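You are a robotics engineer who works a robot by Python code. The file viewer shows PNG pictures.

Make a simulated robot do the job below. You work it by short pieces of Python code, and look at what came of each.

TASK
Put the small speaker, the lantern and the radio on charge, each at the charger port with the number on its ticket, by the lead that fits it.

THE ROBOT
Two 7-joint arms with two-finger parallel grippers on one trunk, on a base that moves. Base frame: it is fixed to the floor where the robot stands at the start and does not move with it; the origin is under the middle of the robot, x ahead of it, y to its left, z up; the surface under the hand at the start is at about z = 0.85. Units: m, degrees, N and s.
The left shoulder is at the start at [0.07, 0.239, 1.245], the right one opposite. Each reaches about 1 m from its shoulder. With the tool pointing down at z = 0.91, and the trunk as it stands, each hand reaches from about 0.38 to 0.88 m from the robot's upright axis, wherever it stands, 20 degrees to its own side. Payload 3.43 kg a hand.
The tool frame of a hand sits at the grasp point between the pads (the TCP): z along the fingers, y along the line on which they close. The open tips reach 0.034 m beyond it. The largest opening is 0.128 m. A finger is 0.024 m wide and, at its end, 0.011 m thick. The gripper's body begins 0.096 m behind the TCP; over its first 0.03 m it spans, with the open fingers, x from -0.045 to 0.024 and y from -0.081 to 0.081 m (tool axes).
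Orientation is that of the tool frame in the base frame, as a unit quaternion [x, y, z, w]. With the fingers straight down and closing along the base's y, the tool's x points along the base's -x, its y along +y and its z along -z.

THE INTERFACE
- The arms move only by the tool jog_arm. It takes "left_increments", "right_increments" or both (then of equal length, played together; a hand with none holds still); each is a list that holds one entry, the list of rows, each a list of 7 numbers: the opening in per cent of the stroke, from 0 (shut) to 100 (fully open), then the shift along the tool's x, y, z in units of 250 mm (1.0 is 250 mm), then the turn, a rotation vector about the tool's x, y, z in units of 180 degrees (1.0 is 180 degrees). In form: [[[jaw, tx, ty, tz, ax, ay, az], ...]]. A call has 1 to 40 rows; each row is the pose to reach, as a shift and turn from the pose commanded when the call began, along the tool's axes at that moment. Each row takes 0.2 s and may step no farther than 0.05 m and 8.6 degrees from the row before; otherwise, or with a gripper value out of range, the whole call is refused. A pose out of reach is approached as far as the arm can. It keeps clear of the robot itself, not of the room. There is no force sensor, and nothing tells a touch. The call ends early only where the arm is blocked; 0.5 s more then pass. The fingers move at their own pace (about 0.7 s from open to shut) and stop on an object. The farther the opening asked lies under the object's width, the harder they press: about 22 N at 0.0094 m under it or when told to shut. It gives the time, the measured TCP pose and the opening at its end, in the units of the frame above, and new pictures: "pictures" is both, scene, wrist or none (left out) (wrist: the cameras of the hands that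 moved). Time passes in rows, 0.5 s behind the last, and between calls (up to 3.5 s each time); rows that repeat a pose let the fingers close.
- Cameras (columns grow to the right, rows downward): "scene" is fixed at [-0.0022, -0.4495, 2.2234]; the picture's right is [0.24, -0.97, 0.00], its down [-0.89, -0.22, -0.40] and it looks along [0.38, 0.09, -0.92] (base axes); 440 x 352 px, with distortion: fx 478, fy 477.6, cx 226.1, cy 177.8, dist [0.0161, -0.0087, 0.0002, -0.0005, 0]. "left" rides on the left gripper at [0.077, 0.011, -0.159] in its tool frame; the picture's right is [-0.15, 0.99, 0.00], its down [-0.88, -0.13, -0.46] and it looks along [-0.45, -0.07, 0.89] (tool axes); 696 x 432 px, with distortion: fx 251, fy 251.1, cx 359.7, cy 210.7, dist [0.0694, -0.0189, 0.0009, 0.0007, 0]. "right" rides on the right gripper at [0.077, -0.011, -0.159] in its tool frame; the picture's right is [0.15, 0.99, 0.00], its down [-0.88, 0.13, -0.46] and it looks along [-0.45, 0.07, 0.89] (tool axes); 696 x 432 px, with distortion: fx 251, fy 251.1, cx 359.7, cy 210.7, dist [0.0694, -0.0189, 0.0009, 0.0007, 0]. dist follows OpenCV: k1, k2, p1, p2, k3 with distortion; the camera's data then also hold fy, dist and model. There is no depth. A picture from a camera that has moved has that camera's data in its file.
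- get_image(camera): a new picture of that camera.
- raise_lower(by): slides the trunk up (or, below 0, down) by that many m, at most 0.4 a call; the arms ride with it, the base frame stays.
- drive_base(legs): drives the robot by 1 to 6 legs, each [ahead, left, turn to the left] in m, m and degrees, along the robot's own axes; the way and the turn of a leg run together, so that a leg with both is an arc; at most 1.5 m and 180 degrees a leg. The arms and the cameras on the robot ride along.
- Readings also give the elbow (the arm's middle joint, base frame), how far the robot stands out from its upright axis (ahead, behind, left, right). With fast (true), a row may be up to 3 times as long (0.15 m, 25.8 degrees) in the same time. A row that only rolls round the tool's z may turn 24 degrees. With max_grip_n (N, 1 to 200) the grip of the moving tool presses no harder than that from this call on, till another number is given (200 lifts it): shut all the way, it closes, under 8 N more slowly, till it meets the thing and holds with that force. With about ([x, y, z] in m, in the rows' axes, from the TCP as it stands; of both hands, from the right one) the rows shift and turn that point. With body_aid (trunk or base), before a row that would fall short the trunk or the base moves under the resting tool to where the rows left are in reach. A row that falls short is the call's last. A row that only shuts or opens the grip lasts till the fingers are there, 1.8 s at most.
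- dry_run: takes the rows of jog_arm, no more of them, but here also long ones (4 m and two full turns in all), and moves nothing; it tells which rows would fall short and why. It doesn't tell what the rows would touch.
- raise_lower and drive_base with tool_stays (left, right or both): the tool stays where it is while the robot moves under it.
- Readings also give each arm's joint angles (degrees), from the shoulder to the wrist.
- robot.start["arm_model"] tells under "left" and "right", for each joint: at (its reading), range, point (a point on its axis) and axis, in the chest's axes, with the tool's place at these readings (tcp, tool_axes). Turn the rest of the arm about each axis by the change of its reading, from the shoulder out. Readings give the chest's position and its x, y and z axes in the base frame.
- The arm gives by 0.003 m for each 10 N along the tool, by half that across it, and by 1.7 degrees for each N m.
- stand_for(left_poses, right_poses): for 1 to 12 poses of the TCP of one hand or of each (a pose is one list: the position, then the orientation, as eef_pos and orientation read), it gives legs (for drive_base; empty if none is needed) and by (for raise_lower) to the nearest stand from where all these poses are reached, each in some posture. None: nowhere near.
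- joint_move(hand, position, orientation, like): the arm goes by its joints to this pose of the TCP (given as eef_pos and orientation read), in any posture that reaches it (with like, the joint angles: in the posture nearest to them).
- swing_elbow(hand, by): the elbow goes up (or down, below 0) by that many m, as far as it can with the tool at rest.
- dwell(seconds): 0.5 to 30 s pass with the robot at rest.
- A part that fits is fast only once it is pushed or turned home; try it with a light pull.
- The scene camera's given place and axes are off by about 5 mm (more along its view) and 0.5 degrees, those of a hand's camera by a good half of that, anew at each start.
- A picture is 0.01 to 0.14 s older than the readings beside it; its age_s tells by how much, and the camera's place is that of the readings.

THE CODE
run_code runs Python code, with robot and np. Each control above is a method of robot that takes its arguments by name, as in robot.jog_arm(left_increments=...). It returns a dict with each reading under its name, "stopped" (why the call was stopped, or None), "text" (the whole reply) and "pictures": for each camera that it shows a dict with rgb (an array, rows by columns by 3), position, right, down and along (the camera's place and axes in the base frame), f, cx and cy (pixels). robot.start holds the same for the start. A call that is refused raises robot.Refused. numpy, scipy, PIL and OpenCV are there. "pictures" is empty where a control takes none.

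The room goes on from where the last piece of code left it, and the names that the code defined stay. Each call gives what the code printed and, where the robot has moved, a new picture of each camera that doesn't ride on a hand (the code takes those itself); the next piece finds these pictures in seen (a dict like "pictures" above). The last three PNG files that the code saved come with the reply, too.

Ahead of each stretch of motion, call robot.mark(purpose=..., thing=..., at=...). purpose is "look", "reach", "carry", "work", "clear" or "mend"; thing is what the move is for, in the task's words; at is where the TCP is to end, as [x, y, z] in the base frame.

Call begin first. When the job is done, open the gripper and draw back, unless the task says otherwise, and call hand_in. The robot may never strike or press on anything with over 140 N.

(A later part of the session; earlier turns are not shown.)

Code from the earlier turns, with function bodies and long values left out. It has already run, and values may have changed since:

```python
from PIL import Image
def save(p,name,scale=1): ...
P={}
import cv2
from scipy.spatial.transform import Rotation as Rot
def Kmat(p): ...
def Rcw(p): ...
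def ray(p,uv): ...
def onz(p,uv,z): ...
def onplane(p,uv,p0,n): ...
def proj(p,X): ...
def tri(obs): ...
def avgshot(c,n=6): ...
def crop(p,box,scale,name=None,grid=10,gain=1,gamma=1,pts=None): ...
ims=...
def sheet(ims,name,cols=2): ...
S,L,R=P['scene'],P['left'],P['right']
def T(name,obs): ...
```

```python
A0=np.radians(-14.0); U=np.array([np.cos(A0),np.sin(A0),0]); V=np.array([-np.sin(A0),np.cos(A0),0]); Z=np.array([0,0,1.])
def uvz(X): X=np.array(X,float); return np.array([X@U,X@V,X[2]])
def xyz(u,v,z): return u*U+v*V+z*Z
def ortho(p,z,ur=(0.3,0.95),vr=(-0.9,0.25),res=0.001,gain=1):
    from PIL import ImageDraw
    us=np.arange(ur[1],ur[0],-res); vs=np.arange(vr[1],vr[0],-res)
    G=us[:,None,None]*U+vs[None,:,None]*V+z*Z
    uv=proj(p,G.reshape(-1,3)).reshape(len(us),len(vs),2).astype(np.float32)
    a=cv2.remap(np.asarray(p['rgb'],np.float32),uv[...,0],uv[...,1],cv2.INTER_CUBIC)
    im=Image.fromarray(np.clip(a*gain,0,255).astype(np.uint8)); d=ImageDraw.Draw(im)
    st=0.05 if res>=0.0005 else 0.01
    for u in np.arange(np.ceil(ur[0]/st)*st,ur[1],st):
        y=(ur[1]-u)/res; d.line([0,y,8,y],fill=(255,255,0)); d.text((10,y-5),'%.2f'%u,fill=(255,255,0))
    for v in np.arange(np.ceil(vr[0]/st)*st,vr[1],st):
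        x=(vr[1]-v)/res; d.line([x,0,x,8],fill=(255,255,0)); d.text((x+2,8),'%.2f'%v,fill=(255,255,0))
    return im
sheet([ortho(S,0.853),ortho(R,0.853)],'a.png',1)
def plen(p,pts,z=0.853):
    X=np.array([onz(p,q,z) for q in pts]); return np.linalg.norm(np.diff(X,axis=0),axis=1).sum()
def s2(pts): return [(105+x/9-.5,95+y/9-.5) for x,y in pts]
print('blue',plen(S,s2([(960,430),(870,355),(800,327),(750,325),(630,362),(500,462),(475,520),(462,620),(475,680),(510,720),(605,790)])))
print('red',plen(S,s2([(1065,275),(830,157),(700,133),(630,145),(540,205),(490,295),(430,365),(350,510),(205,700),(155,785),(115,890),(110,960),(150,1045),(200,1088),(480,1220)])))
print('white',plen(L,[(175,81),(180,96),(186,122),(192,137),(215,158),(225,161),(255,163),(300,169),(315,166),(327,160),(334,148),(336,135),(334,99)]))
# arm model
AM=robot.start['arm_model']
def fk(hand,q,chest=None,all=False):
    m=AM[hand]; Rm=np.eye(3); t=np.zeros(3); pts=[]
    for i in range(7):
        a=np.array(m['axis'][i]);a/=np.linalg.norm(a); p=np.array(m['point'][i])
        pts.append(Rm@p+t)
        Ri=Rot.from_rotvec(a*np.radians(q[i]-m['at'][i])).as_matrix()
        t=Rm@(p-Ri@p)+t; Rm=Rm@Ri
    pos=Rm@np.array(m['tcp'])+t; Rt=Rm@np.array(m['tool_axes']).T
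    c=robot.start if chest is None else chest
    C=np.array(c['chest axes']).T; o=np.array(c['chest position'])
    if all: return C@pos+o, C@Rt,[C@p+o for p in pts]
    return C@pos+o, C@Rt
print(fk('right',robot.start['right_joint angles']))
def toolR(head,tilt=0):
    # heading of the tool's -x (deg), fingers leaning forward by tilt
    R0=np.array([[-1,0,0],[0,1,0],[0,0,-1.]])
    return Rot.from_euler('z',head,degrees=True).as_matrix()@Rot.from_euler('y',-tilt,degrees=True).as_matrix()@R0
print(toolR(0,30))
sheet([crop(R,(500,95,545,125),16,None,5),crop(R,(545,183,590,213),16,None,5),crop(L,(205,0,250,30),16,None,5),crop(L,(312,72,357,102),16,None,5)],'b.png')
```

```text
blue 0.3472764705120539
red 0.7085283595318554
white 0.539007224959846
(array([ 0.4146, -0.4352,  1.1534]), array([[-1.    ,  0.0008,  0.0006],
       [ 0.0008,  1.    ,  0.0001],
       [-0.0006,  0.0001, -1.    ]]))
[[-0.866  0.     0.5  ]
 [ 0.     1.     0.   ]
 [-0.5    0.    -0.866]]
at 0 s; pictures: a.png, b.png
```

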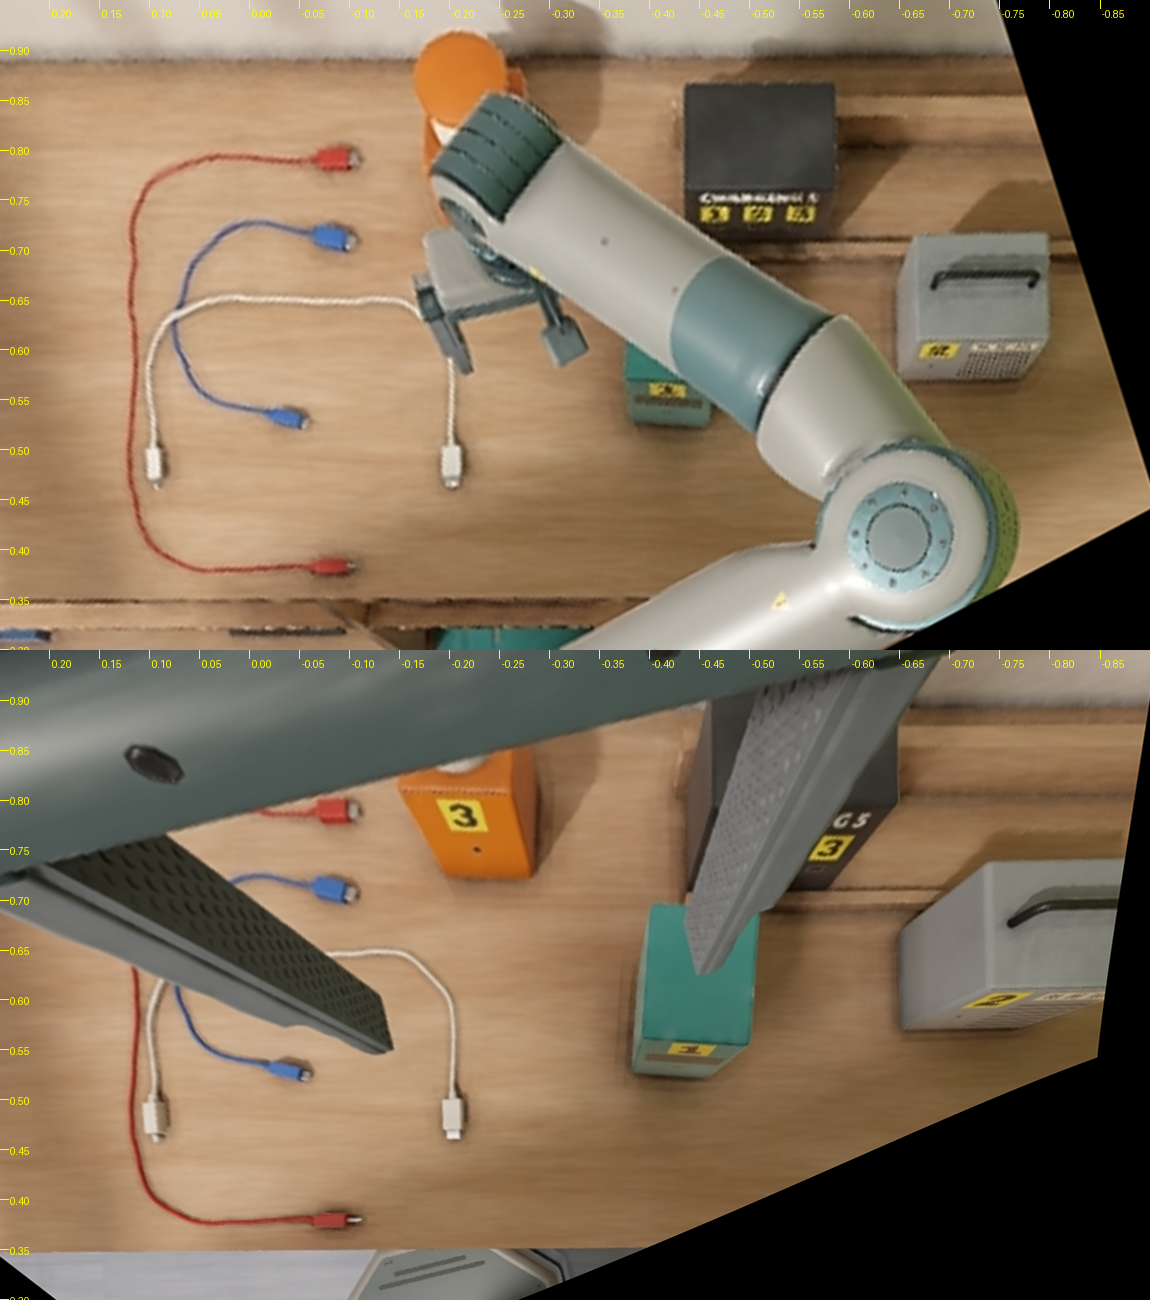

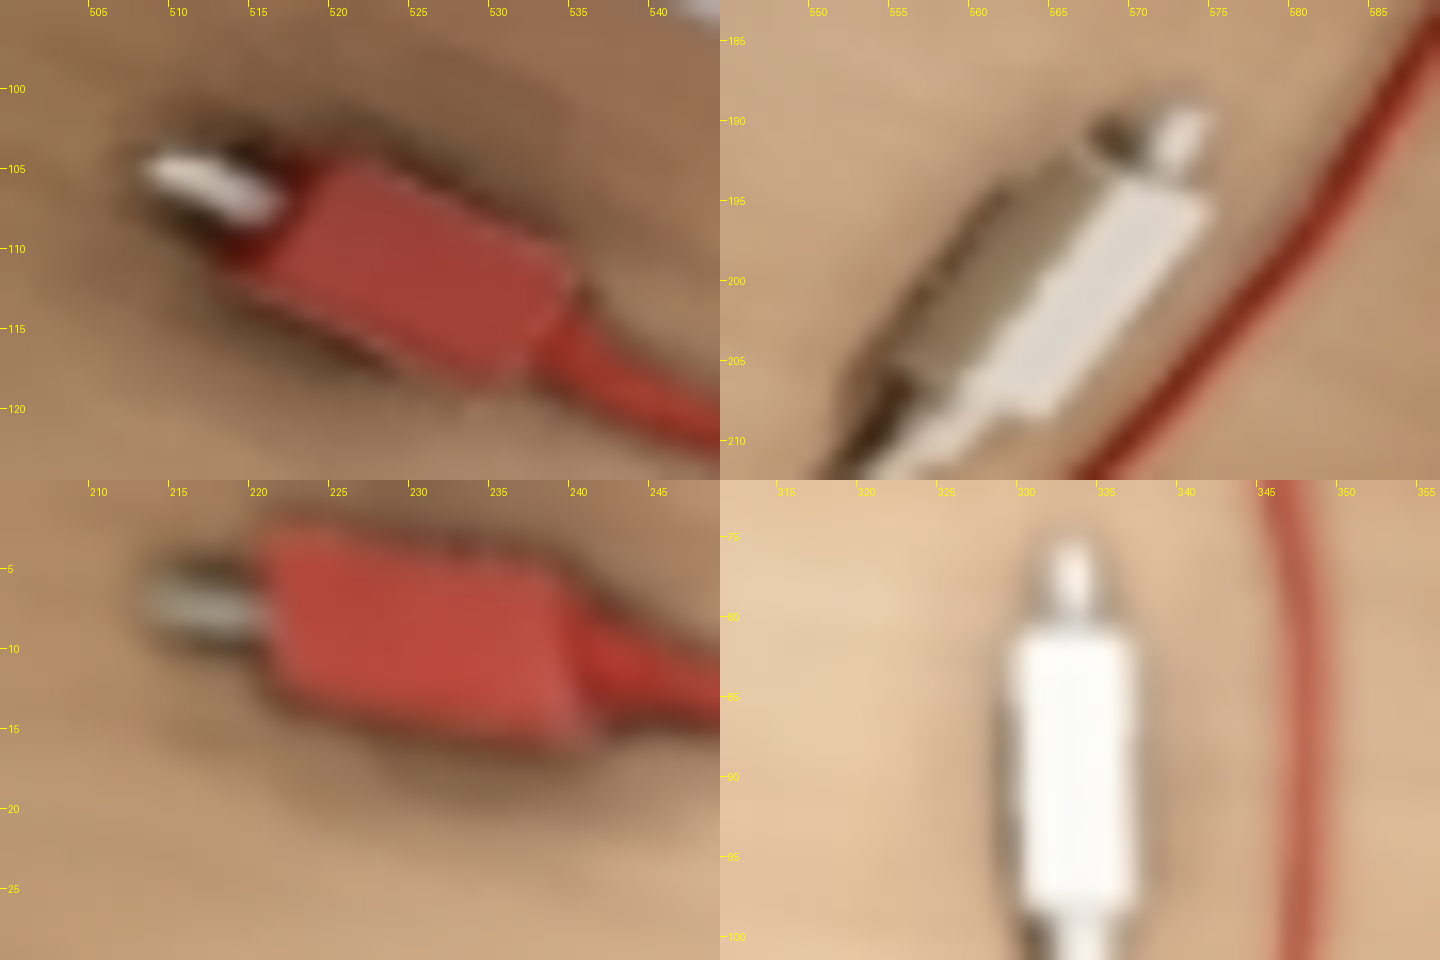

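```python
def face(p,C,head,w=0.04,h=0.03,res=0.0001,gain=1,auto=False,tick=0.005):
    # frontal view of a vertical face through C whose inward normal has the heading head
    from PIL import ImageDraw
    a=np.radians(head); lv=np.array([-np.sin(a),np.cos(a),0])
    ss=np.arange(w/2,-w/2,-res); zs=np.arange(h/2,-h/2,-res)
    G=np.array(C)+ss[None,:,None]*lv+zs[:,None,None]*Z
    uv=proj(p,G.reshape(-1,3)).reshape(len(zs),len(ss),2).astype(np.float32)
    A=cv2.remap(np.asarray(p['rgb'],np.float32),uv[...,0],uv[...,1],cv2.INTER_CUBIC)*gain
    if auto:
        lo,hi=np.percentile(A,0.2),np.percentile(A,99.5); A=(A-lo)/(hi-lo)*255
    im=Image.fromarray(np.clip(A,0,255).astype(np.uint8)); d=ImageDraw.Draw(im)
    for s in np.arange(-int(w/2/tick),int(w/2/tick)+1)*tick:
        x=(w/2-s)/res; d.line([x,0,x,8],fill=(255,255,0)); d.text((x+2,8),'%g'%round(s*1000,1),fill=(255,255,0))
    for s in np.arange(-int(h/2/tick),int(h/2/tick)+1)*tick:
        y=(h/2-s)/res; d.line([0,y,8,y],fill=(255,255,0)); d.text((10,y-5),'%g'%round(s*1000,1),fill=(255,255,0))
    return im
lan=np.array([0.6436,-0.4066,0.8944]); rad=np.array([0.3892,-0.7887,0.9008])
spk=onplane(R,(298,119),[0.4192,-0.4979,0.9852],toolR(-19)[:,0]); p3=onplane(R,(198.5,189.3),[0.5508,-0.6988,0.9252],U)
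print(spk,uvz(spk),p3,uvz(p3),uvz(lan),uvz(rad))
sheet([face(R,lan,-16),face(L,lan,-16),face(R,rad,-14,auto=True),face(R,spk,-19,auto=True),face(R,p3,-14,gain=3),face(S,rad,-14,auto=True)],'a.png',3)
sheet([face(S,xyz(0.707,-0.507,0.91),-14,0.16,0.13,0.0003,gain=2),face(L,xyz(0.707,-0.507,0.91),-14,0.16,0.13,0.0003,gain=2),face(R,xyz(0.707,-0.507,0.91),-14,0.16,0.13,0.0003,gain=2)],'b.png',3)
```

```text
[ 0.4068 -0.5339  0.8996] [ 0.5239 -0.4197  0.8996] [ 0.5506 -0.6995  0.8958] [ 0.7035 -0.5455  0.8958] [ 0.7228 -0.2388  0.8944] [ 0.5684 -0.6711  0.9008]
at 0 s; pictures: a.png, b.png
```

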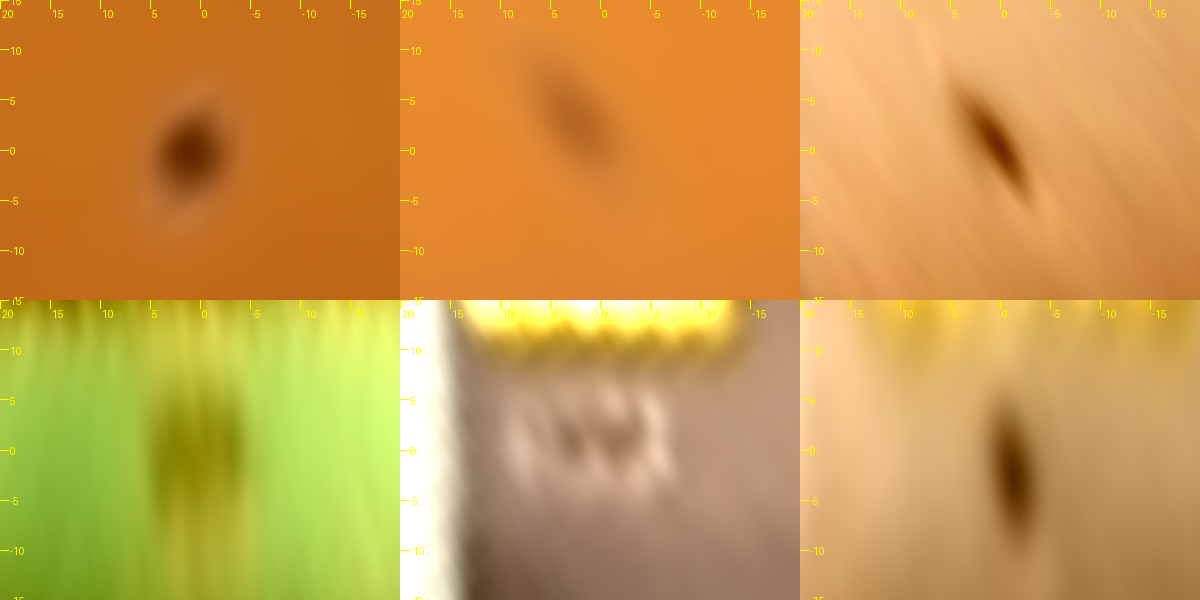

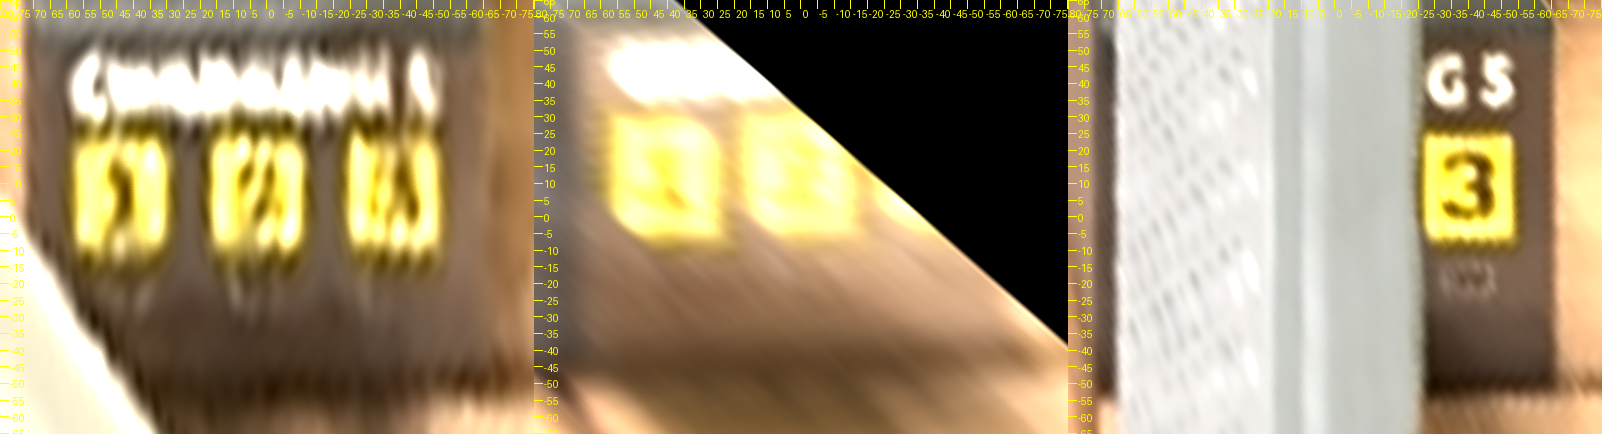

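```python
from scipy.spatial.transform import Slerp
from scipy.interpolate import PchipInterpolator
ST={'r':robot.start}
def meas(hand='right',r=None):
    r=r or ST['r']; return np.array(r[hand+'_eef_pos'],float),Rot.from_quat(r[hand+'_orientation']).as_matrix()
CMD={h:meas(h) for h in('left','right')}
def headtilt(Rm):
    y=Rm[:,1]; h=np.degrees(np.arctan2(-y[0],y[1])); a=np.radians(h); f=np.array([np.cos(a),np.sin(a),0])
    return h,np.degrees(np.arctan2(Rm[:,2]@f,-Rm[2,2])),np.degrees(np.arcsin(y[2]))
def torows(poses,jaws,base):
    p0,R0=base; rows=[]; prev=np.zeros(3)
    for (p,Rm),j in zip(poses,jaws):
        rv=Rot.from_matrix(R0.T@Rm).as_rotvec()
        n=np.linalg.norm(rv)
        if n>1e-6:
            alt=rv*(1-2*np.pi/n)
            if np.linalg.norm(alt-prev)<np.linalg.norm(rv-prev): rv=alt
        prev=rv
        rows.append([float(j)]+list(map(float,R0.T@(p-p0)/0.25))+list(map(float,rv/np.pi)))
    return rows
def pose(u,v,z,h,t): return xyz(u,v,z),toolR(h,t)
def dry(wps,hand='right'):
    ps=[pose(*w) for w in wps]
    r=robot.dry_run(**{hand+'_increments':[torows(ps,[50]*len(ps),CMD[hand])]}); print(r['text']); return r
r=dry([(0.50,-0.27,1.08,-90,5),(0.485,-0.204,1.0,-170,15),(0.485,-0.204,0.885,-194,15),(0.485,-0.204,0.93,-194,15),(0.45,-0.3,0.93,-110,15),(0.44,-0.5,0.93,-40,15),(0.6,-0.54,0.93,-14,15),(0.68,-0.505,0.92,-14,15)])
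print({k:v for k,v in r.items() if k!='text'})
for sx in(-1,1):
  for sy in (-1,1):
    p,Rm=meas(); print(sx,sy,proj(R,p+Rm@np.array([sx*0.012,sy*0.064,0.034])))
```

```text
every row is in reach
{'stopped': None, 'every row is in reach': '', 'pictures': {}}
-1 -1 [278.7935 190.5949]
-1 1 [430.2317 211.2501]
1 -1 [278.7785 162.2128]
1 1 [438.4926 185.2094]
at 0 s; pictures: scene
```

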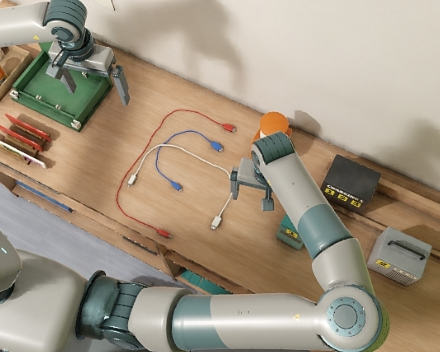

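```python
print('radio'); r=dry([(0.45,-0.5,0.95,-14,30),(0.50,-0.671,0.92,-14,30),(0.54,-0.671,0.92,-14,30)])
print('speaker'); r=dry([(0.45,-0.42,0.95,-19,30),(0.49,-0.42,0.92,-19,30)])
print('lantern'); r=dry([(0.6,-0.24,0.95,-16,30),(0.69,-0.24,0.92,-16,30)])
print('redA'); r=dry([(0.6,-0.15,1.1,-104,15),(0.79,-0.08,0.885,-104,15),(0.79,-0.08,1.0,-104,15),(0.65,-0.3,1.05,-50,15),(0.68,-0.545,0.92,-14,15)])
print('redD'); r=dry([(0.4,-0.15,1.1,-104,30),(0.381,-0.07,0.885,-104,30),(0.5,-0.15,0.95,-50,30),(0.69,-0.24,0.92,-16,30)])
print('D left cw'); r=dry([(0.45,-0.2,1.05,-120,30),(0.48,-0.1,1.0,-200,30),(0.48,-0.1,0.885,-284,30),(0.48,-0.2,0.95,-150,30),(0.50,-0.671,0.92,-14,30)])
print('D left ccw'); r=dry([(0.45,-0.3,1.05,30,30),(0.48,-0.3,1.0,76,30),(0.48,-0.3,0.885,76,30),(0.48,-0.42,0.92,-19,30)])
```

```text
radio
every row is in reach
speaker
right hand would fall short: row 1 (row 1: joint 4 at its end (1 is at the shoulder); short by 0.07 m and 11.0 degrees; another posture of the arm reaches the last pose; with body_aid the robot looks for a place from which the rows are in reach)
lantern
every row is in reach
redA
right hand would fall short: row 2, 3, 4 (row 2: joint 1, 2 at its end (1 is at the shoulder); short by 0.188 m and 0.0 degrees; another posture of the arm reaches the last pose; with body_aid the robot looks for a place from which the rows are in reach)
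redD
right hand would fall short: row 2, 3 (row 2: joint 1, 2 at its end (1 is at the shoulder); short by 0.22 m and 0.0 degrees; another posture of the arm reaches the last pose; with body_aid the robot looks for a place from which the rows are in reach)
D left cw
every row is in reach
D left ccw
right hand would fall short: row 1, 2, 3, 4 (row 1: joint 4 at its end (1 is at the shoulder); short by 0.03 m and 10.0 degrees; another posture of the arm reaches the last pose; with body_aid the robot looks for a place from which the rows are in reach)
at 0 s; pictures: scene
```

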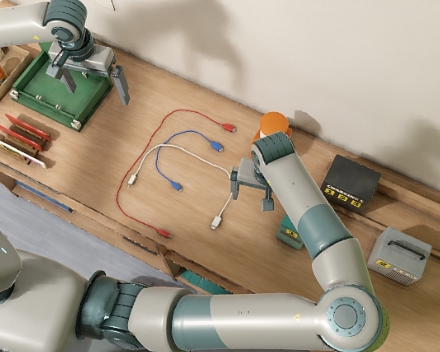

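```python
from scipy.optimize import least_squares
def ik(hand,p,Rm,q0,dz=0,dxy=(0,0),w=1e-4,margin=3):
    rg=np.array(AM[hand]['range'],float); lo=rg[:,0]+margin; hi=rg[:,1]-margin
    off=np.array([dxy[0],dxy[1],dz])
    def f(q):
        a,B=fk(hand,q); return np.r_[a+off-p,0.2*Rot.from_matrix(B@Rm.T).as_rotvec(),w*np.radians(q-q0)]
    s=least_squares(f,np.clip(q0,lo+.01,hi-.01),bounds=(lo,hi),x_scale=50,max_nfev=60)
    return s.x,np.linalg.norm(s.fun[:6])
q0=np.array(robot.start['right_joint angles'])
keys={'whiteA':(0.485,-0.204,0.885,-194,15),'port2':(0.68,-0.505,0.92,-14,15),'radio':(0.52,-0.671,0.92,-14,30),'spk':(0.47,-0.42,0.92,-19,30),'spk20':(0.47,-0.42,0.92,-19,20),'lan':(0.68,-0.24,0.92,-16,30),'redA':(0.79,-0.08,0.885,-104,15),'blueA':(0.71,-0.08,0.885,-112,15),'redD':(0.381,-0.07,0.885,-104,30),'Dleft':(0.48,-0.25,0.885,76,30)}
for dz in (0,0.12):
  print('dz',dz)
  for k,w in keys.items():
    p,Rm=pose(*w); q,e=ik('right',p,Rm,q0,dz); print(k,np.round(q),round(e,4),np.round(fk('right',q,all=True)[2][3]+[0,0,dz],2))
```

```text
dz 0
whiteA [ -55.  144.    0.  130. -161.    1. -169.] 0.1702 [ 0.37 -0.49  1.42]
port2 [ -45.  107.   15.   92.  -86.   45. -154.] 0.0 [ 0.18 -0.65  1.31]
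radio [  45.  112.  -86.  102.  -90.   20. -169.] 0.0087 [-0.02 -0.65  1.34]
spk [  35.  105.  -74.  141. -149.   48.  -94.] 0.0047 [ 0.03 -0.66  1.32]
spk20 [   7.  109.  -47.  138. -133.   44.  -98.] 0.0 [ 0.08 -0.65  1.36]
lan [ -57.  137.   17.  119. -137.   40.  -65.] 0.0 [ 0.36 -0.52  1.39]
redA [-63. 144.  33.  97. -81.  40. -27.] 0.1341 [ 0.4  -0.48  1.38]
blueA [-63. 144.  34. 103. -81.  44. -13.] 0.1068 [ 0.4  -0.48  1.38]
redD [-63. 144.  39. 141. -93.  56.  19.] 0.1231 [ 0.4  -0.47  1.38]
Dleft [ -49.  135.  -12.  126. -130.  -12. -169.] 0.0 [ 0.31 -0.55  1.41]
dz 0.12
whiteA [ -63.  144.    1.  125. -161.    4. -169.] 0.1818 [ 0.39 -0.49  1.49]
port2 [  15.   67.  -22.   85. -116.   69. -161.] 0.0 [ 0.14 -0.63  1.2 ]
radio [ -23.  105.  -50.   91.  -93.  -11. -153.] 0.0 [ 0.12 -0.66  1.43]
spk [  96.   96. -144.  131. -161.   49.  -93.] 0.0084 [ 0.05 -0.67  1.34]
spk20 [ -21.   95.  -29.  129. -150.   45.  -92.] 0.0 [ 0.1  -0.67  1.37]
lan [ -63.  144.    6.  113. -159.   25.  -41.] 0.056 [ 0.39 -0.49  1.49]
redA [-63. 144.  23. 101. -87.  26. -21.] 0.2031 [ 0.4  -0.48  1.5 ]
blueA [-63. 144.  23. 107. -89.  28.  -8.] 0.177 [ 0.4  -0.48  1.5 ]
redD [ -63.  144.   23.  139. -108.   39.   21.] 0.1878 [ 0.4  -0.48  1.5 ]
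Dleft [ -63.  123.   -0.  120. -156.   -2. -151.] 0.044 [ 0.29 -0.6   1.44]
at 0 s; pictures: none, as the robot has not moved
```

```python
import time
rng=np.random.default_rng(0)
def fam(w,dz=0,n=24,hand='right',dxy=(0,0)):
    p,Rm=pose(*w); out=[]
    for i in range(n):
        s=np.array([rng.uniform(0,110),rng.uniform(10,90),rng.uniform(-120,0),rng.uniform(60,130),rng.uniform(-150,150),rng.uniform(-100,100),rng.uniform(-160,160)])
        q,e=ik(hand,p,Rm,s,dz,dxy)
        if e<1e-3: out.append((q,fk(hand,q,all=True)[2][3]+[dxy[0],dxy[1],dz]))
    out.sort(key=lambda a:(a[0][5]>0,a[1][2])); return out
t=time.time()
for k in ['whiteA','port2','radio','spk','lan','redA','redD','Dleft']:
    print(k)
    for q,e in fam(keys[k],n=14): print('   ',np.round(q),np.round(e,2))
print(time.time()-t)
```

```text
whiteA
    [  46.   58.  -56.  121.   83. -102. -109.] [ 0.26 -0.59  1.08]
    [  49.   59.  -60.  121.   84. -100. -108.] [ 0.27 -0.59  1.1 ]
    [  61.   61.  -76.  121.   87.  -92. -108.] [ 0.28 -0.6   1.14]
    [ 44.  57. -53. 121. -97. 103.  71.] [ 0.26 -0.58  1.08]
    [ 45.  57. -54. 121. -97. 103.  71.] [ 0.26 -0.59  1.08]
    [ 50.  59. -61. 121. -96.  99.  72.] [ 0.27 -0.59  1.1 ]
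    [ 57.  61. -71. 121. -94.  94.  72.] [ 0.27 -0.6   1.13]
    [ 73.  62. -91. 121. -91.  85.  72.] [ 0.29 -0.6   1.18]
    [  83.   61. -103.  121.  -89.   79.   72.] [ 0.3  -0.6   1.21]
    [  90.   60. -113.  121.  -87.   74.   72.] [ 0.31 -0.6   1.23]
port2
    [  53.   10.   63.   92.  -35. -112.  -62.] [ 0.41 -0.34  1.01]
    [ 16.  69.  -7.  92.  65. -86.  19.] [ 0.14 -0.64  1.1 ]
    [ 17.  72. -12.  92.  68. -82.  20.] [ 0.14 -0.64  1.12]
    [ 17.  72. -13.  92.  68. -82.  20.] [ 0.14 -0.64  1.12]
    [ 47.  82. -56.  92.  78. -68.  25.] [ 0.14 -0.66  1.2 ]
    [ 75.  83. -88.  92.  81. -64.  26.] [ 0.15 -0.66  1.22]
    [  36.   81.  -42.   92. -104.   71. -156.] [ 0.14 -0.66  1.18]
    [  37.   81.  -44.   92. -104.   70. -156.] [ 0.14 -0.66  1.19]
    [  57.   83.  -67.   92. -101.   66. -155.] [ 0.15 -0.66  1.21]
    [  69.   83.  -81.   92. -100.   64. -155.] [ 0.15 -0.66  1.22]
    [-49. 140. -23.  92.  10.  15. 138.] [ 0.33 -0.53  1.43]
    [-51. 143. -27.  92.  31.  17. 121.] [ 0.35 -0.51  1.43]
radio
    [-28.  49.  58. 100.  62. -85. -12.] [-0.04 -0.58  1.01]
    [  87.  113. -108.  100.   87.  -40.    1.] [-0.07 -0.64  1.24]
    [  73.  112. -101.  100.   91.  -33.    1.] [-0.06 -0.65  1.28]
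    [ 59. 111. -93. 100.  96. -26.   1.] [-0.04 -0.65  1.31]
    [ 58. 111. -93. 100.  96. -26.   1.] [-0.04 -0.65  1.31]
    [ 32. 112. -79. 100. 112. -14.  -8.] [ 0.01 -0.65  1.36]
    [ 16. 114. -71. 100. 140.  -8. -31.] [ 0.04 -0.64  1.38]
    [   3.  116.  -66.  100. -158.   -7.  -89.] [ 0.07 -0.64  1.4 ]
    [ -11.  119.  -61.  100. -115.  -13. -127.] [ 0.12 -0.63  1.42]
    [ 24. 113. -75. 100. -57.  11. 164.] [ 0.02 -0.65  1.37]
    [ 22. 113. -74. 100. -55.  10. 162.] [ 0.02 -0.65  1.37]
    [ 20. 113. -73. 100. -51.  10. 158.] [ 0.03 -0.65  1.38]
    [-24. 123. -58. 100.  80.  23.  44.] [ 0.17 -0.61  1.43]
spk
lan
    [  22.   24.    1.  119.   17. -111.   22.] [ 0.25 -0.41  0.89]
    [ 35.  55. -36. 119.  40. -91.  58.] [ 0.24 -0.58  1.04]
    [ 41.  59. -46. 119.  42. -86.  63.] [ 0.24 -0.59  1.08]
    [ 41.  59. -47. 119.  42. -86.  63.] [ 0.24 -0.59  1.08]
    [ 42.  60. -48. 119.  43. -86.  64.] [ 0.25 -0.6   1.08]
    [ 46.  61. -53. 119.  44. -84.  66.] [ 0.25 -0.6   1.1 ]
    [ 47.  61. -55. 119.  44. -83.  66.] [ 0.25 -0.6   1.1 ]
    [ 57.  64. -68. 119.  46. -79.  71.] [ 0.26 -0.61  1.14]
    [ 67.  65. -82. 119.  47. -75.  75.] [ 0.26 -0.61  1.17]
    [ 75.  65. -91. 119.  47. -72.  78.] [ 0.27 -0.61  1.19]
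    [ 103.   61. -128.  119.   49.  -59.   90.] [ 0.3  -0.6   1.28]
    [ 32. -11.  33. 119. 161. 110. 153.] [ 0.32 -0.17  0.9 ]
redA
    [  56.  -11.   19.   57.  -39. -109.   89.] [ 0.44 -0.17  1.03]
    [  56.  -12.   21.   57.  -41. -108.   88.] [ 0.44 -0.16  1.04]
    [  61.   15.  -42.   57.   31. -112.  124.] [ 0.45 -0.33  1.06]
    [ 79.  22. -90.  57.  74. -93. 139.] [ 0.47 -0.37  1.17]
    [ 55.  -7.  10.  57. 151. 112. -87.] [ 0.44 -0.19  1.03]
    [ 55.  -7.  10.  57. 151. 112. -87.] [ 0.44 -0.19  1.03]
    [  82.   22.  -97.   57. -100.   89.  -40.] [ 0.47 -0.37  1.18]
    [ 83.  22. -98.  57. -99.  89. -40.] [ 0.47 -0.37  1.19]
    [  85.   22. -103.   57.  -96.   86.  -39.] [ 0.48 -0.37  1.2 ]
    [  88.   21. -112.   57.  -89.   82.  -39.] [ 0.48 -0.36  1.22]
    [  91.   19. -119.   57.  -82.   78.  -40.] [ 0.48 -0.36  1.24]
    [  91.   19. -120.   57.  -82.   78.  -40.] [ 0.48 -0.35  1.24]
    [  92.   19. -121.   57.  -81.   77.  -40.] [ 0.48 -0.35  1.24]
redD
    [  76.   22. -103.  129.   85. -109. -145.] [ 0.46 -0.37  1.14]
    [  78.   21. -106.  129.   85. -106. -144.] [ 0.47 -0.37  1.15]
    [  99.   10. -130.  129.   93.  -78. -144.] [ 0.49 -0.29  1.29]
    [  73.   23. -101.  129.  -96.  112.   35.] [ 0.46 -0.37  1.12]
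    [  73.   23. -101.  129.  -96.  112.   35.] [ 0.46 -0.37  1.12]
    [  73.   23. -101.  129.  -96.  112.   35.] [ 0.46 -0.37  1.12]
    [  78.   21. -106.  129.  -94.  106.   36.] [ 0.47 -0.37  1.15]
    [  79.   21. -107.  129.  -94.  105.   36.] [ 0.47 -0.37  1.16]
    [  80.   21. -108.  129.  -94.  104.   36.] [ 0.47 -0.36  1.16]
Dleft
    [  3.  80. -23. 126.  91. -57. -44.] [ 0.1  -0.66  1.16]
    [ 40.  85. -65. 126.  93. -48. -45.] [ 0.12 -0.66  1.2 ]
    [ 41.  85. -66. 126.  93. -48. -45.] [ 0.12 -0.66  1.2 ]
    [ 43.  85. -69. 126.  94. -48. -45.] [ 0.12 -0.66  1.21]
    [ 45.  85. -70. 126.  94. -48. -45.] [ 0.12 -0.66  1.21]
    [ 62.  86. -89. 126.  94. -46. -45.] [ 0.13 -0.66  1.21]
    [  82.   85. -110.  126.   95.  -44.  -45.] [ 0.13 -0.66  1.22]
    [ 90. -11. 118. 126. -80. -96. 167.] [ 0.5  -0.19  1.23]
    [-46. 121.  -4. 126. 136. -11. -78.] [ 0.25 -0.61  1.37]
    [ 23.  84. -47. 126. -87.  51. 135.] [ 0.12 -0.66  1.19]
    [ 32.  85. -57. 126. -87.  49. 135.] [ 0.12 -0.66  1.2 ]
    [ 35.  85. -60. 126. -87.  49. 135.] [ 0.12 -0.66  1.2 ]
    [  76.   86. -103.  126.  -85.   45.  135.] [ 0.13 -0.66  1.22]
28.803876638412476
at 0 s; pictures: none, as the robot has not moved
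```

```python
LOG=[]
JAW={'right':100.,'left':100.}
CUR={}
for h in('left','right'):
    p,Rm=CMD[h]; hd,tl,_=headtilt(Rm); CUR[h]=np.r_[uvz(p),hd,tl]
def plan(wps,hand='right',vmax=0.035,wmax=7.5,jaw=None,nmin=3,jfrac=(0,1)):
    W=np.array([CUR[hand]]+[list(w) for w in wps],float)
    d=np.diff(W,axis=0); seg=np.maximum(np.linalg.norm(d[:,:3],axis=1)/vmax,np.linalg.norm(d[:,3:],axis=1)/wmax)+1e-6
    s=np.r_[0,np.cumsum(seg)]; f=PchipInterpolator(s,W) if len(W)>2 else (lambda x: W[0]+np.outer(x/s[-1],W[1]-W[0]))
    sf=np.linspace(0,s[-1],600); Wf=f(sf); df=np.diff(Wf,axis=0)
    c=np.r_[0,np.cumsum(np.maximum(np.linalg.norm(df[:,:3],axis=1)/vmax,np.linalg.norm(df[:,3:],axis=1)/wmax)+1e-12)]
    ramp=min(2.5,max(c[-1],1)); N=max(nmin,int(np.ceil(c[-1]+ramp)))
    tt=np.linspace(0,N,2001); vel=np.clip(np.minimum(tt,N-tt)/min(ramp,N/2),0,1); vel=np.sin(vel*np.pi/2)**2; cs=np.cumsum(vel); cs=(cs-cs[0])/(cs[-1]-cs[0])
    ci=np.interp(np.arange(1,N+1),tt,cs)*c[-1]; Wi=f(np.interp(ci,c,sf)); Wi[-1]=W[-1]
    j0=JAW[hand]; j1=j0 if jaw is None else jaw
    jaws=j0+(j1-j0)*np.clip((np.arange(1,N+1)/N-jfrac[0])/(jfrac[1]-jfrac[0]),0,1)
    return Wi,jaws
def report(r,hand='right'):
    p,Rm=meas(hand,r)
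    print('t=%.1f'%r['clock'],'stopped',r['stopped'],'| meas uvz',uvz(p),'head/tilt/roll',np.round(headtilt(Rm),2),'| cmd',CUR[hand],'| grip',r[hand+'_grip_width'],'| q',r[hand+'_joint angles'],'elbow',r[hand+'_elbow'],'chest z',r['chest position'][2])
def go(wps,hand='right',jaw=None,test=False,hold=0,kw={},**k):
    Wi,jaws=plan(wps,hand,jaw=jaw,**k)
    if hold: Wi=np.r_[Wi,[Wi[-1]]*hold]; jaws=np.r_[jaws,[jaws[-1]]*hold]
    ps=[pose(*w) for w in Wi]; rows=torows(ps,jaws,CMD[hand])
    d=robot.dry_run(**{hand+'_increments':[rows]})
    if test or 'every row is in reach' not in d['text']:
        print(len(rows),'rows:',d['text']); return None
    r=robot.jog_arm(**{hand+'_increments':[rows]},**kw)
    ST['r']=r; CMD[hand]=ps[-1]; CUR[hand]=Wi[-1].copy(); JAW[hand]=float(jaws[-1]); LOG.append(r)
    report(r,hand)
    if r['stopped']: print(r['text'])
    return r
VW={}
def shot(name,c='right',n=6):
    p=avgshot(c,n); p['tcp']=meas(c) if c!='scene' else None; p['cmd']=CMD.get(c); VW[name]=p; return p
R['tcp']=meas('right'); L['tcp']=meas('left'); VW['R0']=R; VW['L0']=L; VW['S0']=S
print(CUR)
go([(0.49,-0.25,1.07,-100,6),(0.485,-0.204,0.98,-194,15)],jaw=40,test=True)
go([(0.49,-0.25,1.07,-100,6)],jaw=40,test=True)
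```

```text
{'left': array([0.537 , 0.1478, 1.247 , 0.1146, 0.    ]), 'right': array([ 0.5118, -0.3241,  1.152 , -0.0001, -0.1146])}
29 rows: every row is in reach
16 rows: every row is in reach
at 0 s; pictures: scene
```

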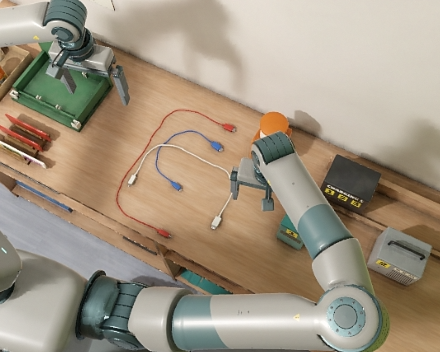

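```python
robot.mark(purpose='reach',thing='white lead, charger plug',at=list(xyz(0.492,-0.204,0.887)))
r=go([(0.492,-0.25,1.08,-100,6),(0.492,-0.204,0.995,-194,15)],jaw=40)
p=shot('wA1'); save(p,'a.png',2)
```

```text
t=7.0 stopped None | meas uvz [ 0.4914 -0.2022  0.9956] head/tilt/roll [165.99  14.93   0.1 ] | cmd [   0.492   -0.204    0.995 -194.      15.   ] | grip 0.0511 | q [-45.3, 136.3, 23.4, 124.5, -60.6, 54.4, 60.6] elbow [0.3192, -0.5234, 1.4453] chest z 1.2428
at 7 s; pictures: scene, a.png
```

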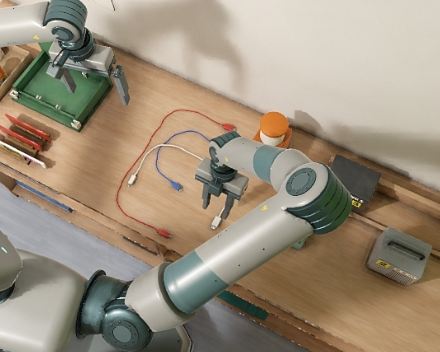

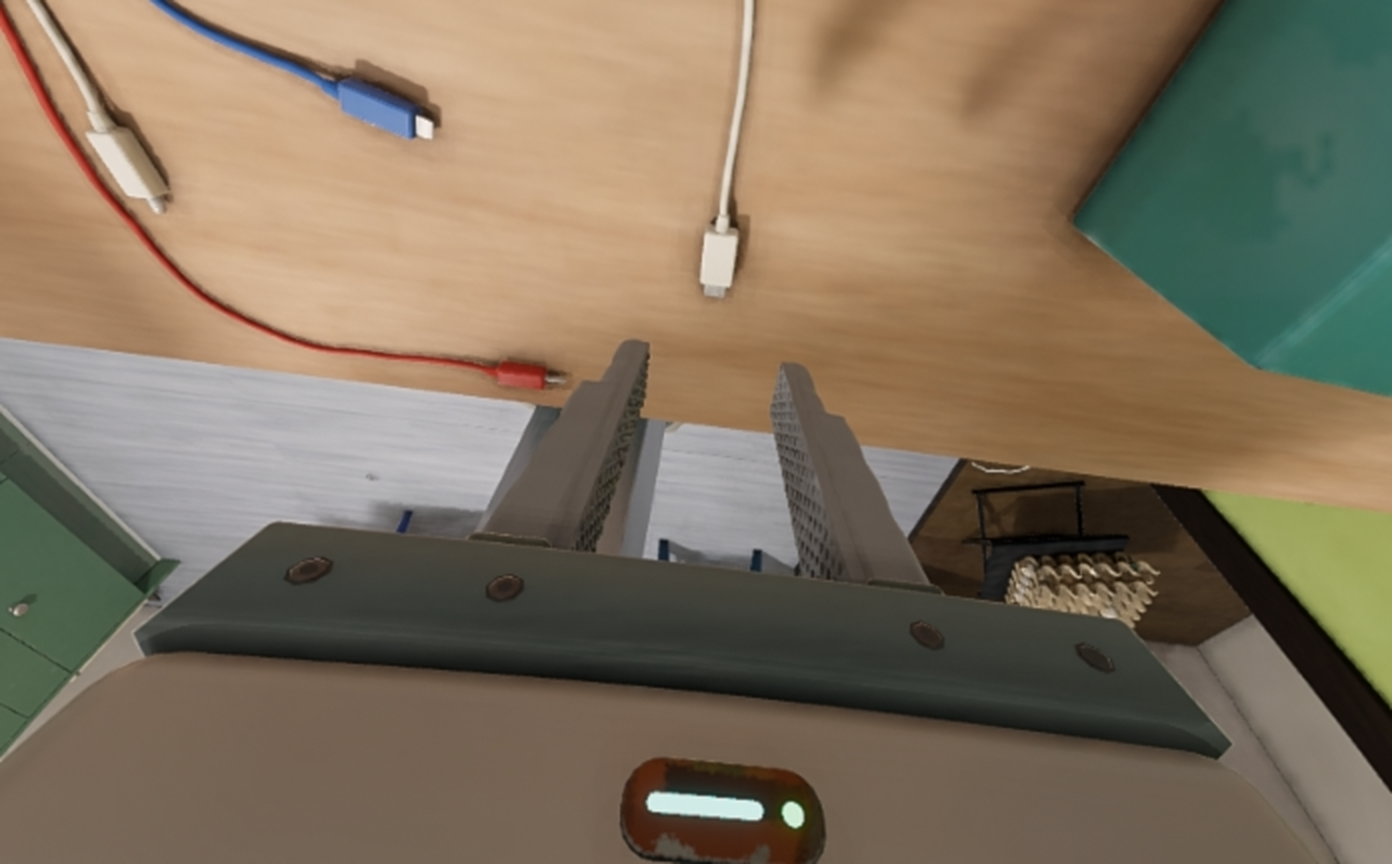

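```python
p=VW['wA1']
for k in ['R0','wA1']:
    q=VW[k]; t,Rt=q['tcp']; print(k,Rt.T@(q['position']-t),(Rcw(q)@Rt).round(4).tolist())
sheet([crop(p,(35,50,95,115),12,None,5),crop(p,(160,22,225,87),12,None,5),crop(p,(235,158,300,223),12,None,5),crop(p,(328,92,393,157),12,None,5)],'a.png')
sheet([ortho(p,0.858,(0.445,0.52),(0.055,0.13),0.0001),ortho(p,0.858,(0.345,0.42),(-0.125,-0.05),0.0001),ortho(p,0.858,(0.495,0.57),(-0.075,0.0),0.0001),ortho(p,0.858,(0.445,0.52),(-0.24,-0.165),0.0001)],'b.png')
```

```text
R0 [ 0.0768 -0.0101 -0.1578] [[0.1484, 0.989, 0.0009], [-0.8799, 0.1324, -0.4563], [-0.4513, 0.0669, 0.8899]]
wA1 [ 0.0767 -0.0118 -0.1588] [[0.1472, 0.989, -0.0013], [-0.8812, 0.1305, -0.4544], [-0.4493, 0.068, 0.8908]]
at 7 s; pictures: a.png, b.png
```

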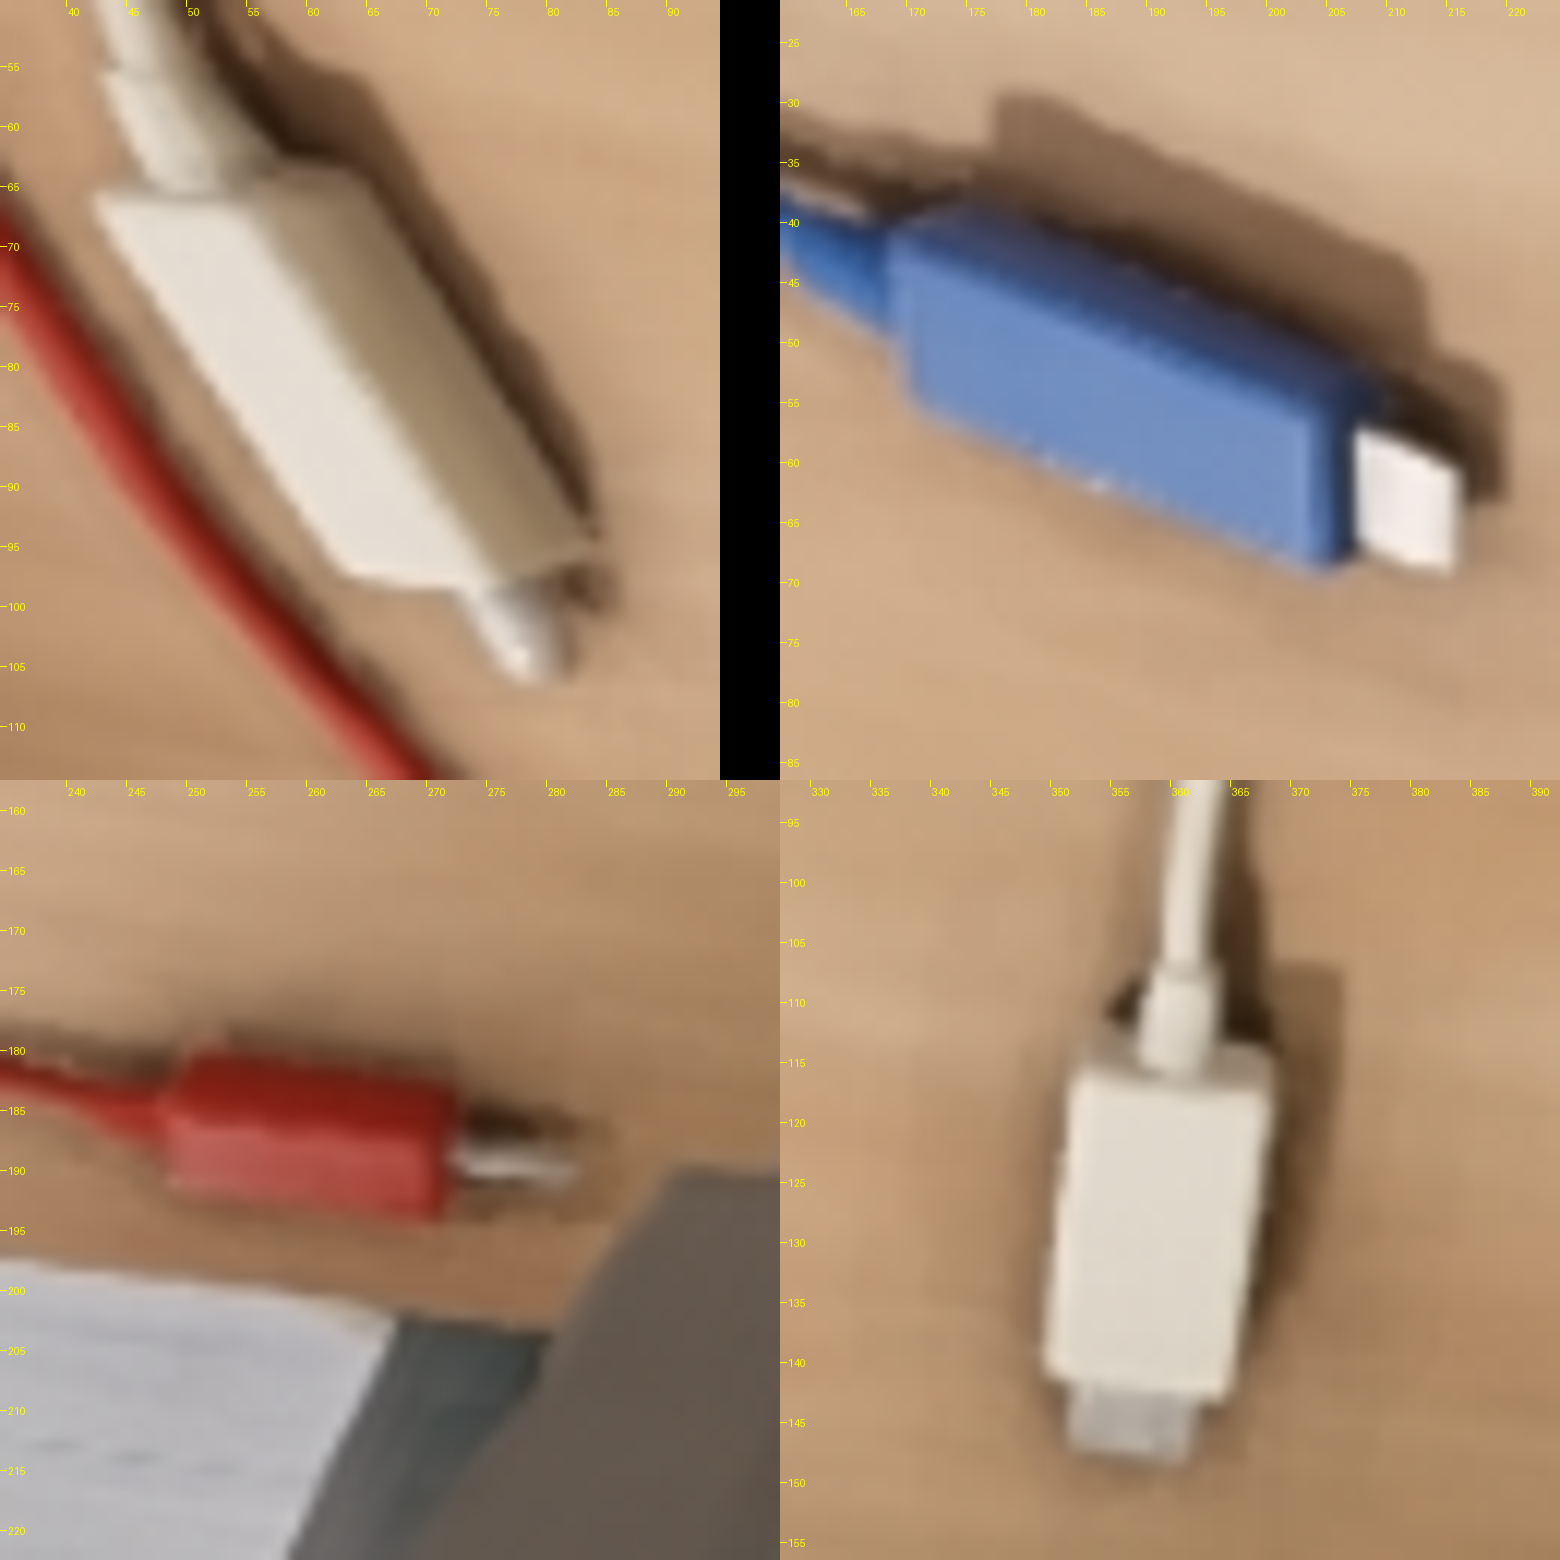

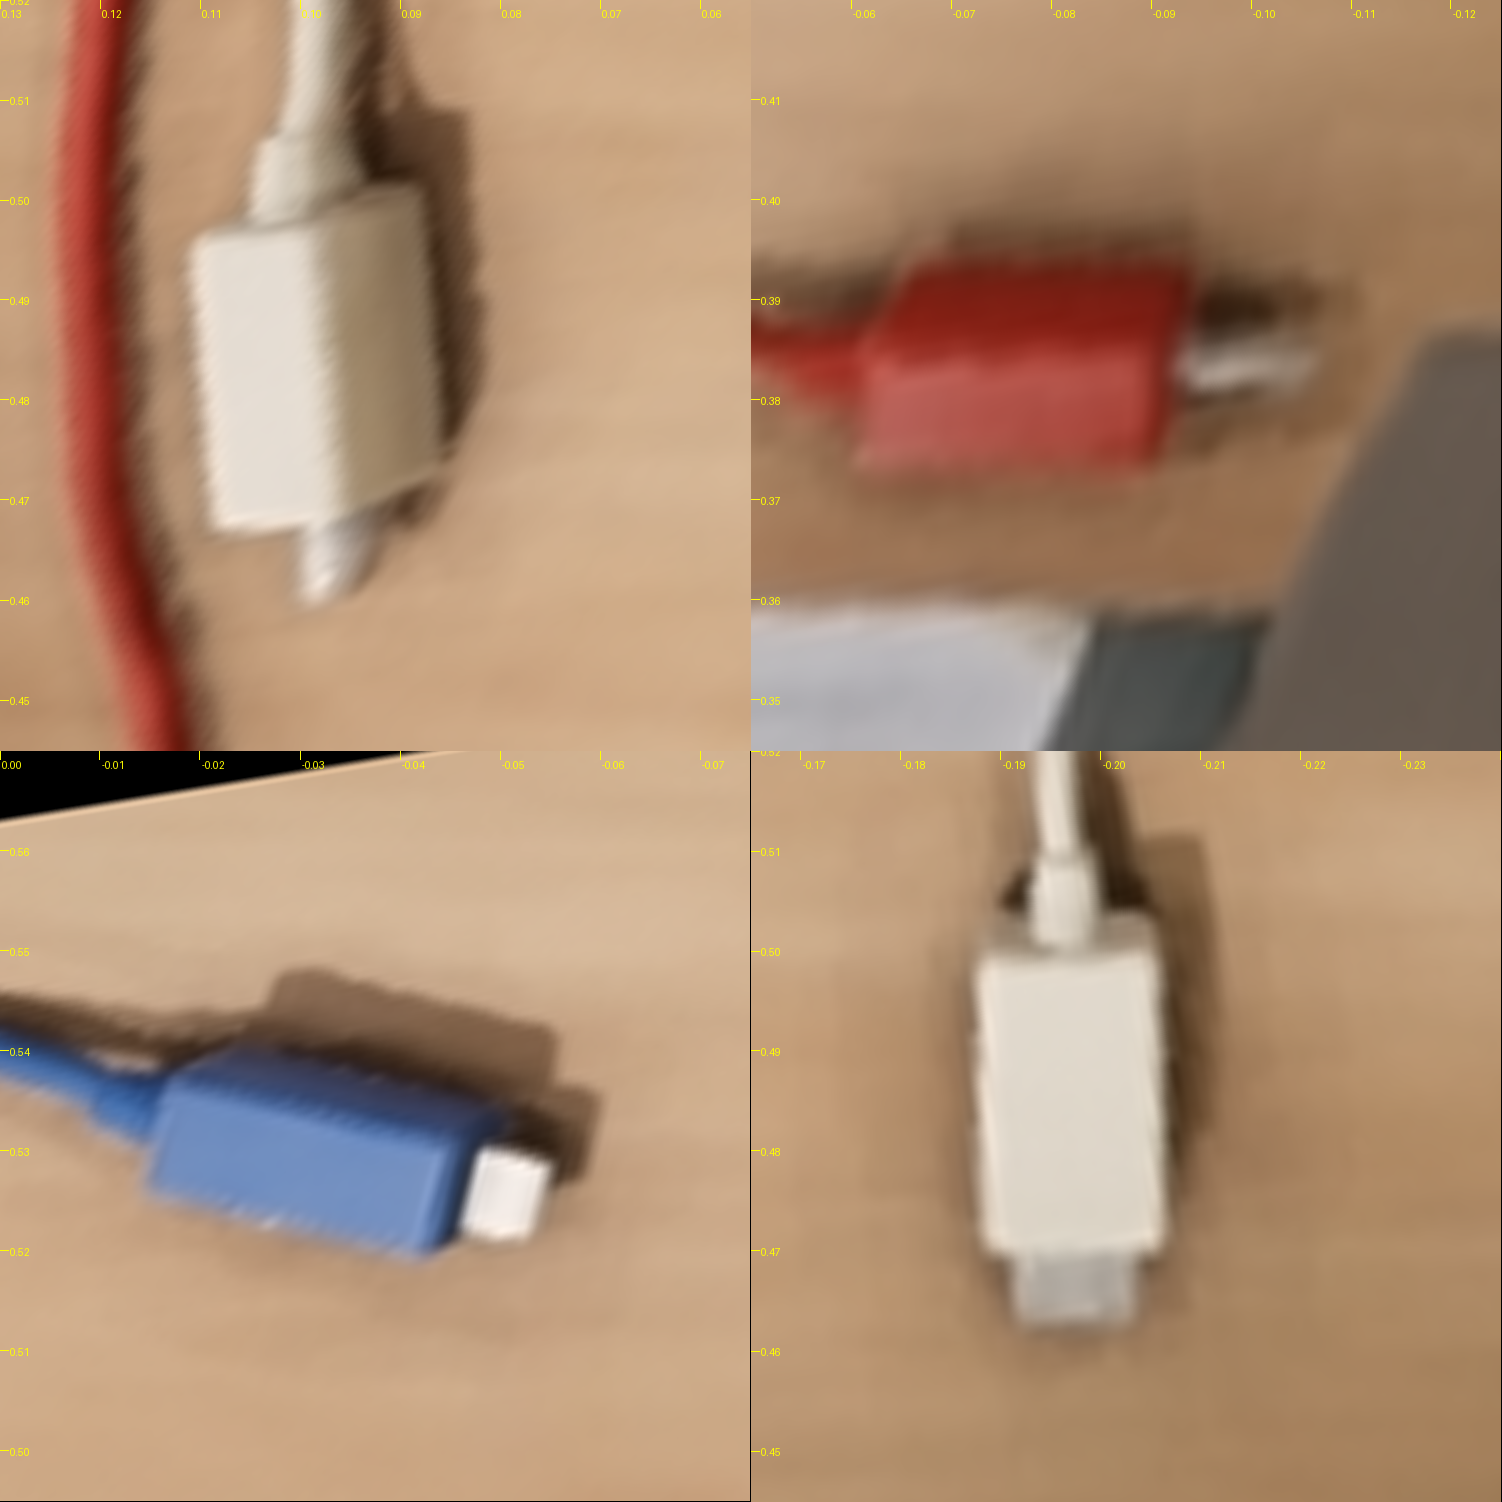

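```python
p=VW['wA1']
sheet([crop(R,(245,150,295,215),12,None,5),crop(R,(415,172,465,237),12,None,5),crop(L,(250,175,300,240),12,None,5),crop(p,(290,160,340,225),12,None,5,gain=1.5),crop(p,(372,170,422,235),12,None,5,gain=1.5),crop(L,(425,150,475,215),12,None,5)],'a.png',3)
sheet([crop(R,(408,122,448,162),14,None,5),crop(R,(472,178,512,218),14,None,5),crop(R,(405,240,445,280),14,None,5),crop(L,(153,50,193,90),14,None,5),crop(L,(246,88,286,128),14,None,5),crop(L,(235,170,275,210),14,None,5)],'b.png',3)
sheet([crop(p,(515,85,565,135),12,None,5,gain=1.3),crop(p,(605,155,655,205),12,None,5,gain=1.3),crop(R,(290,110,340,160),12,None,5,gain=1.3),crop(L,(55,65,105,115),12,None,5)],'c.png',2)
```

```text
at 7 s; pictures: a.png, b.png, c.png
```

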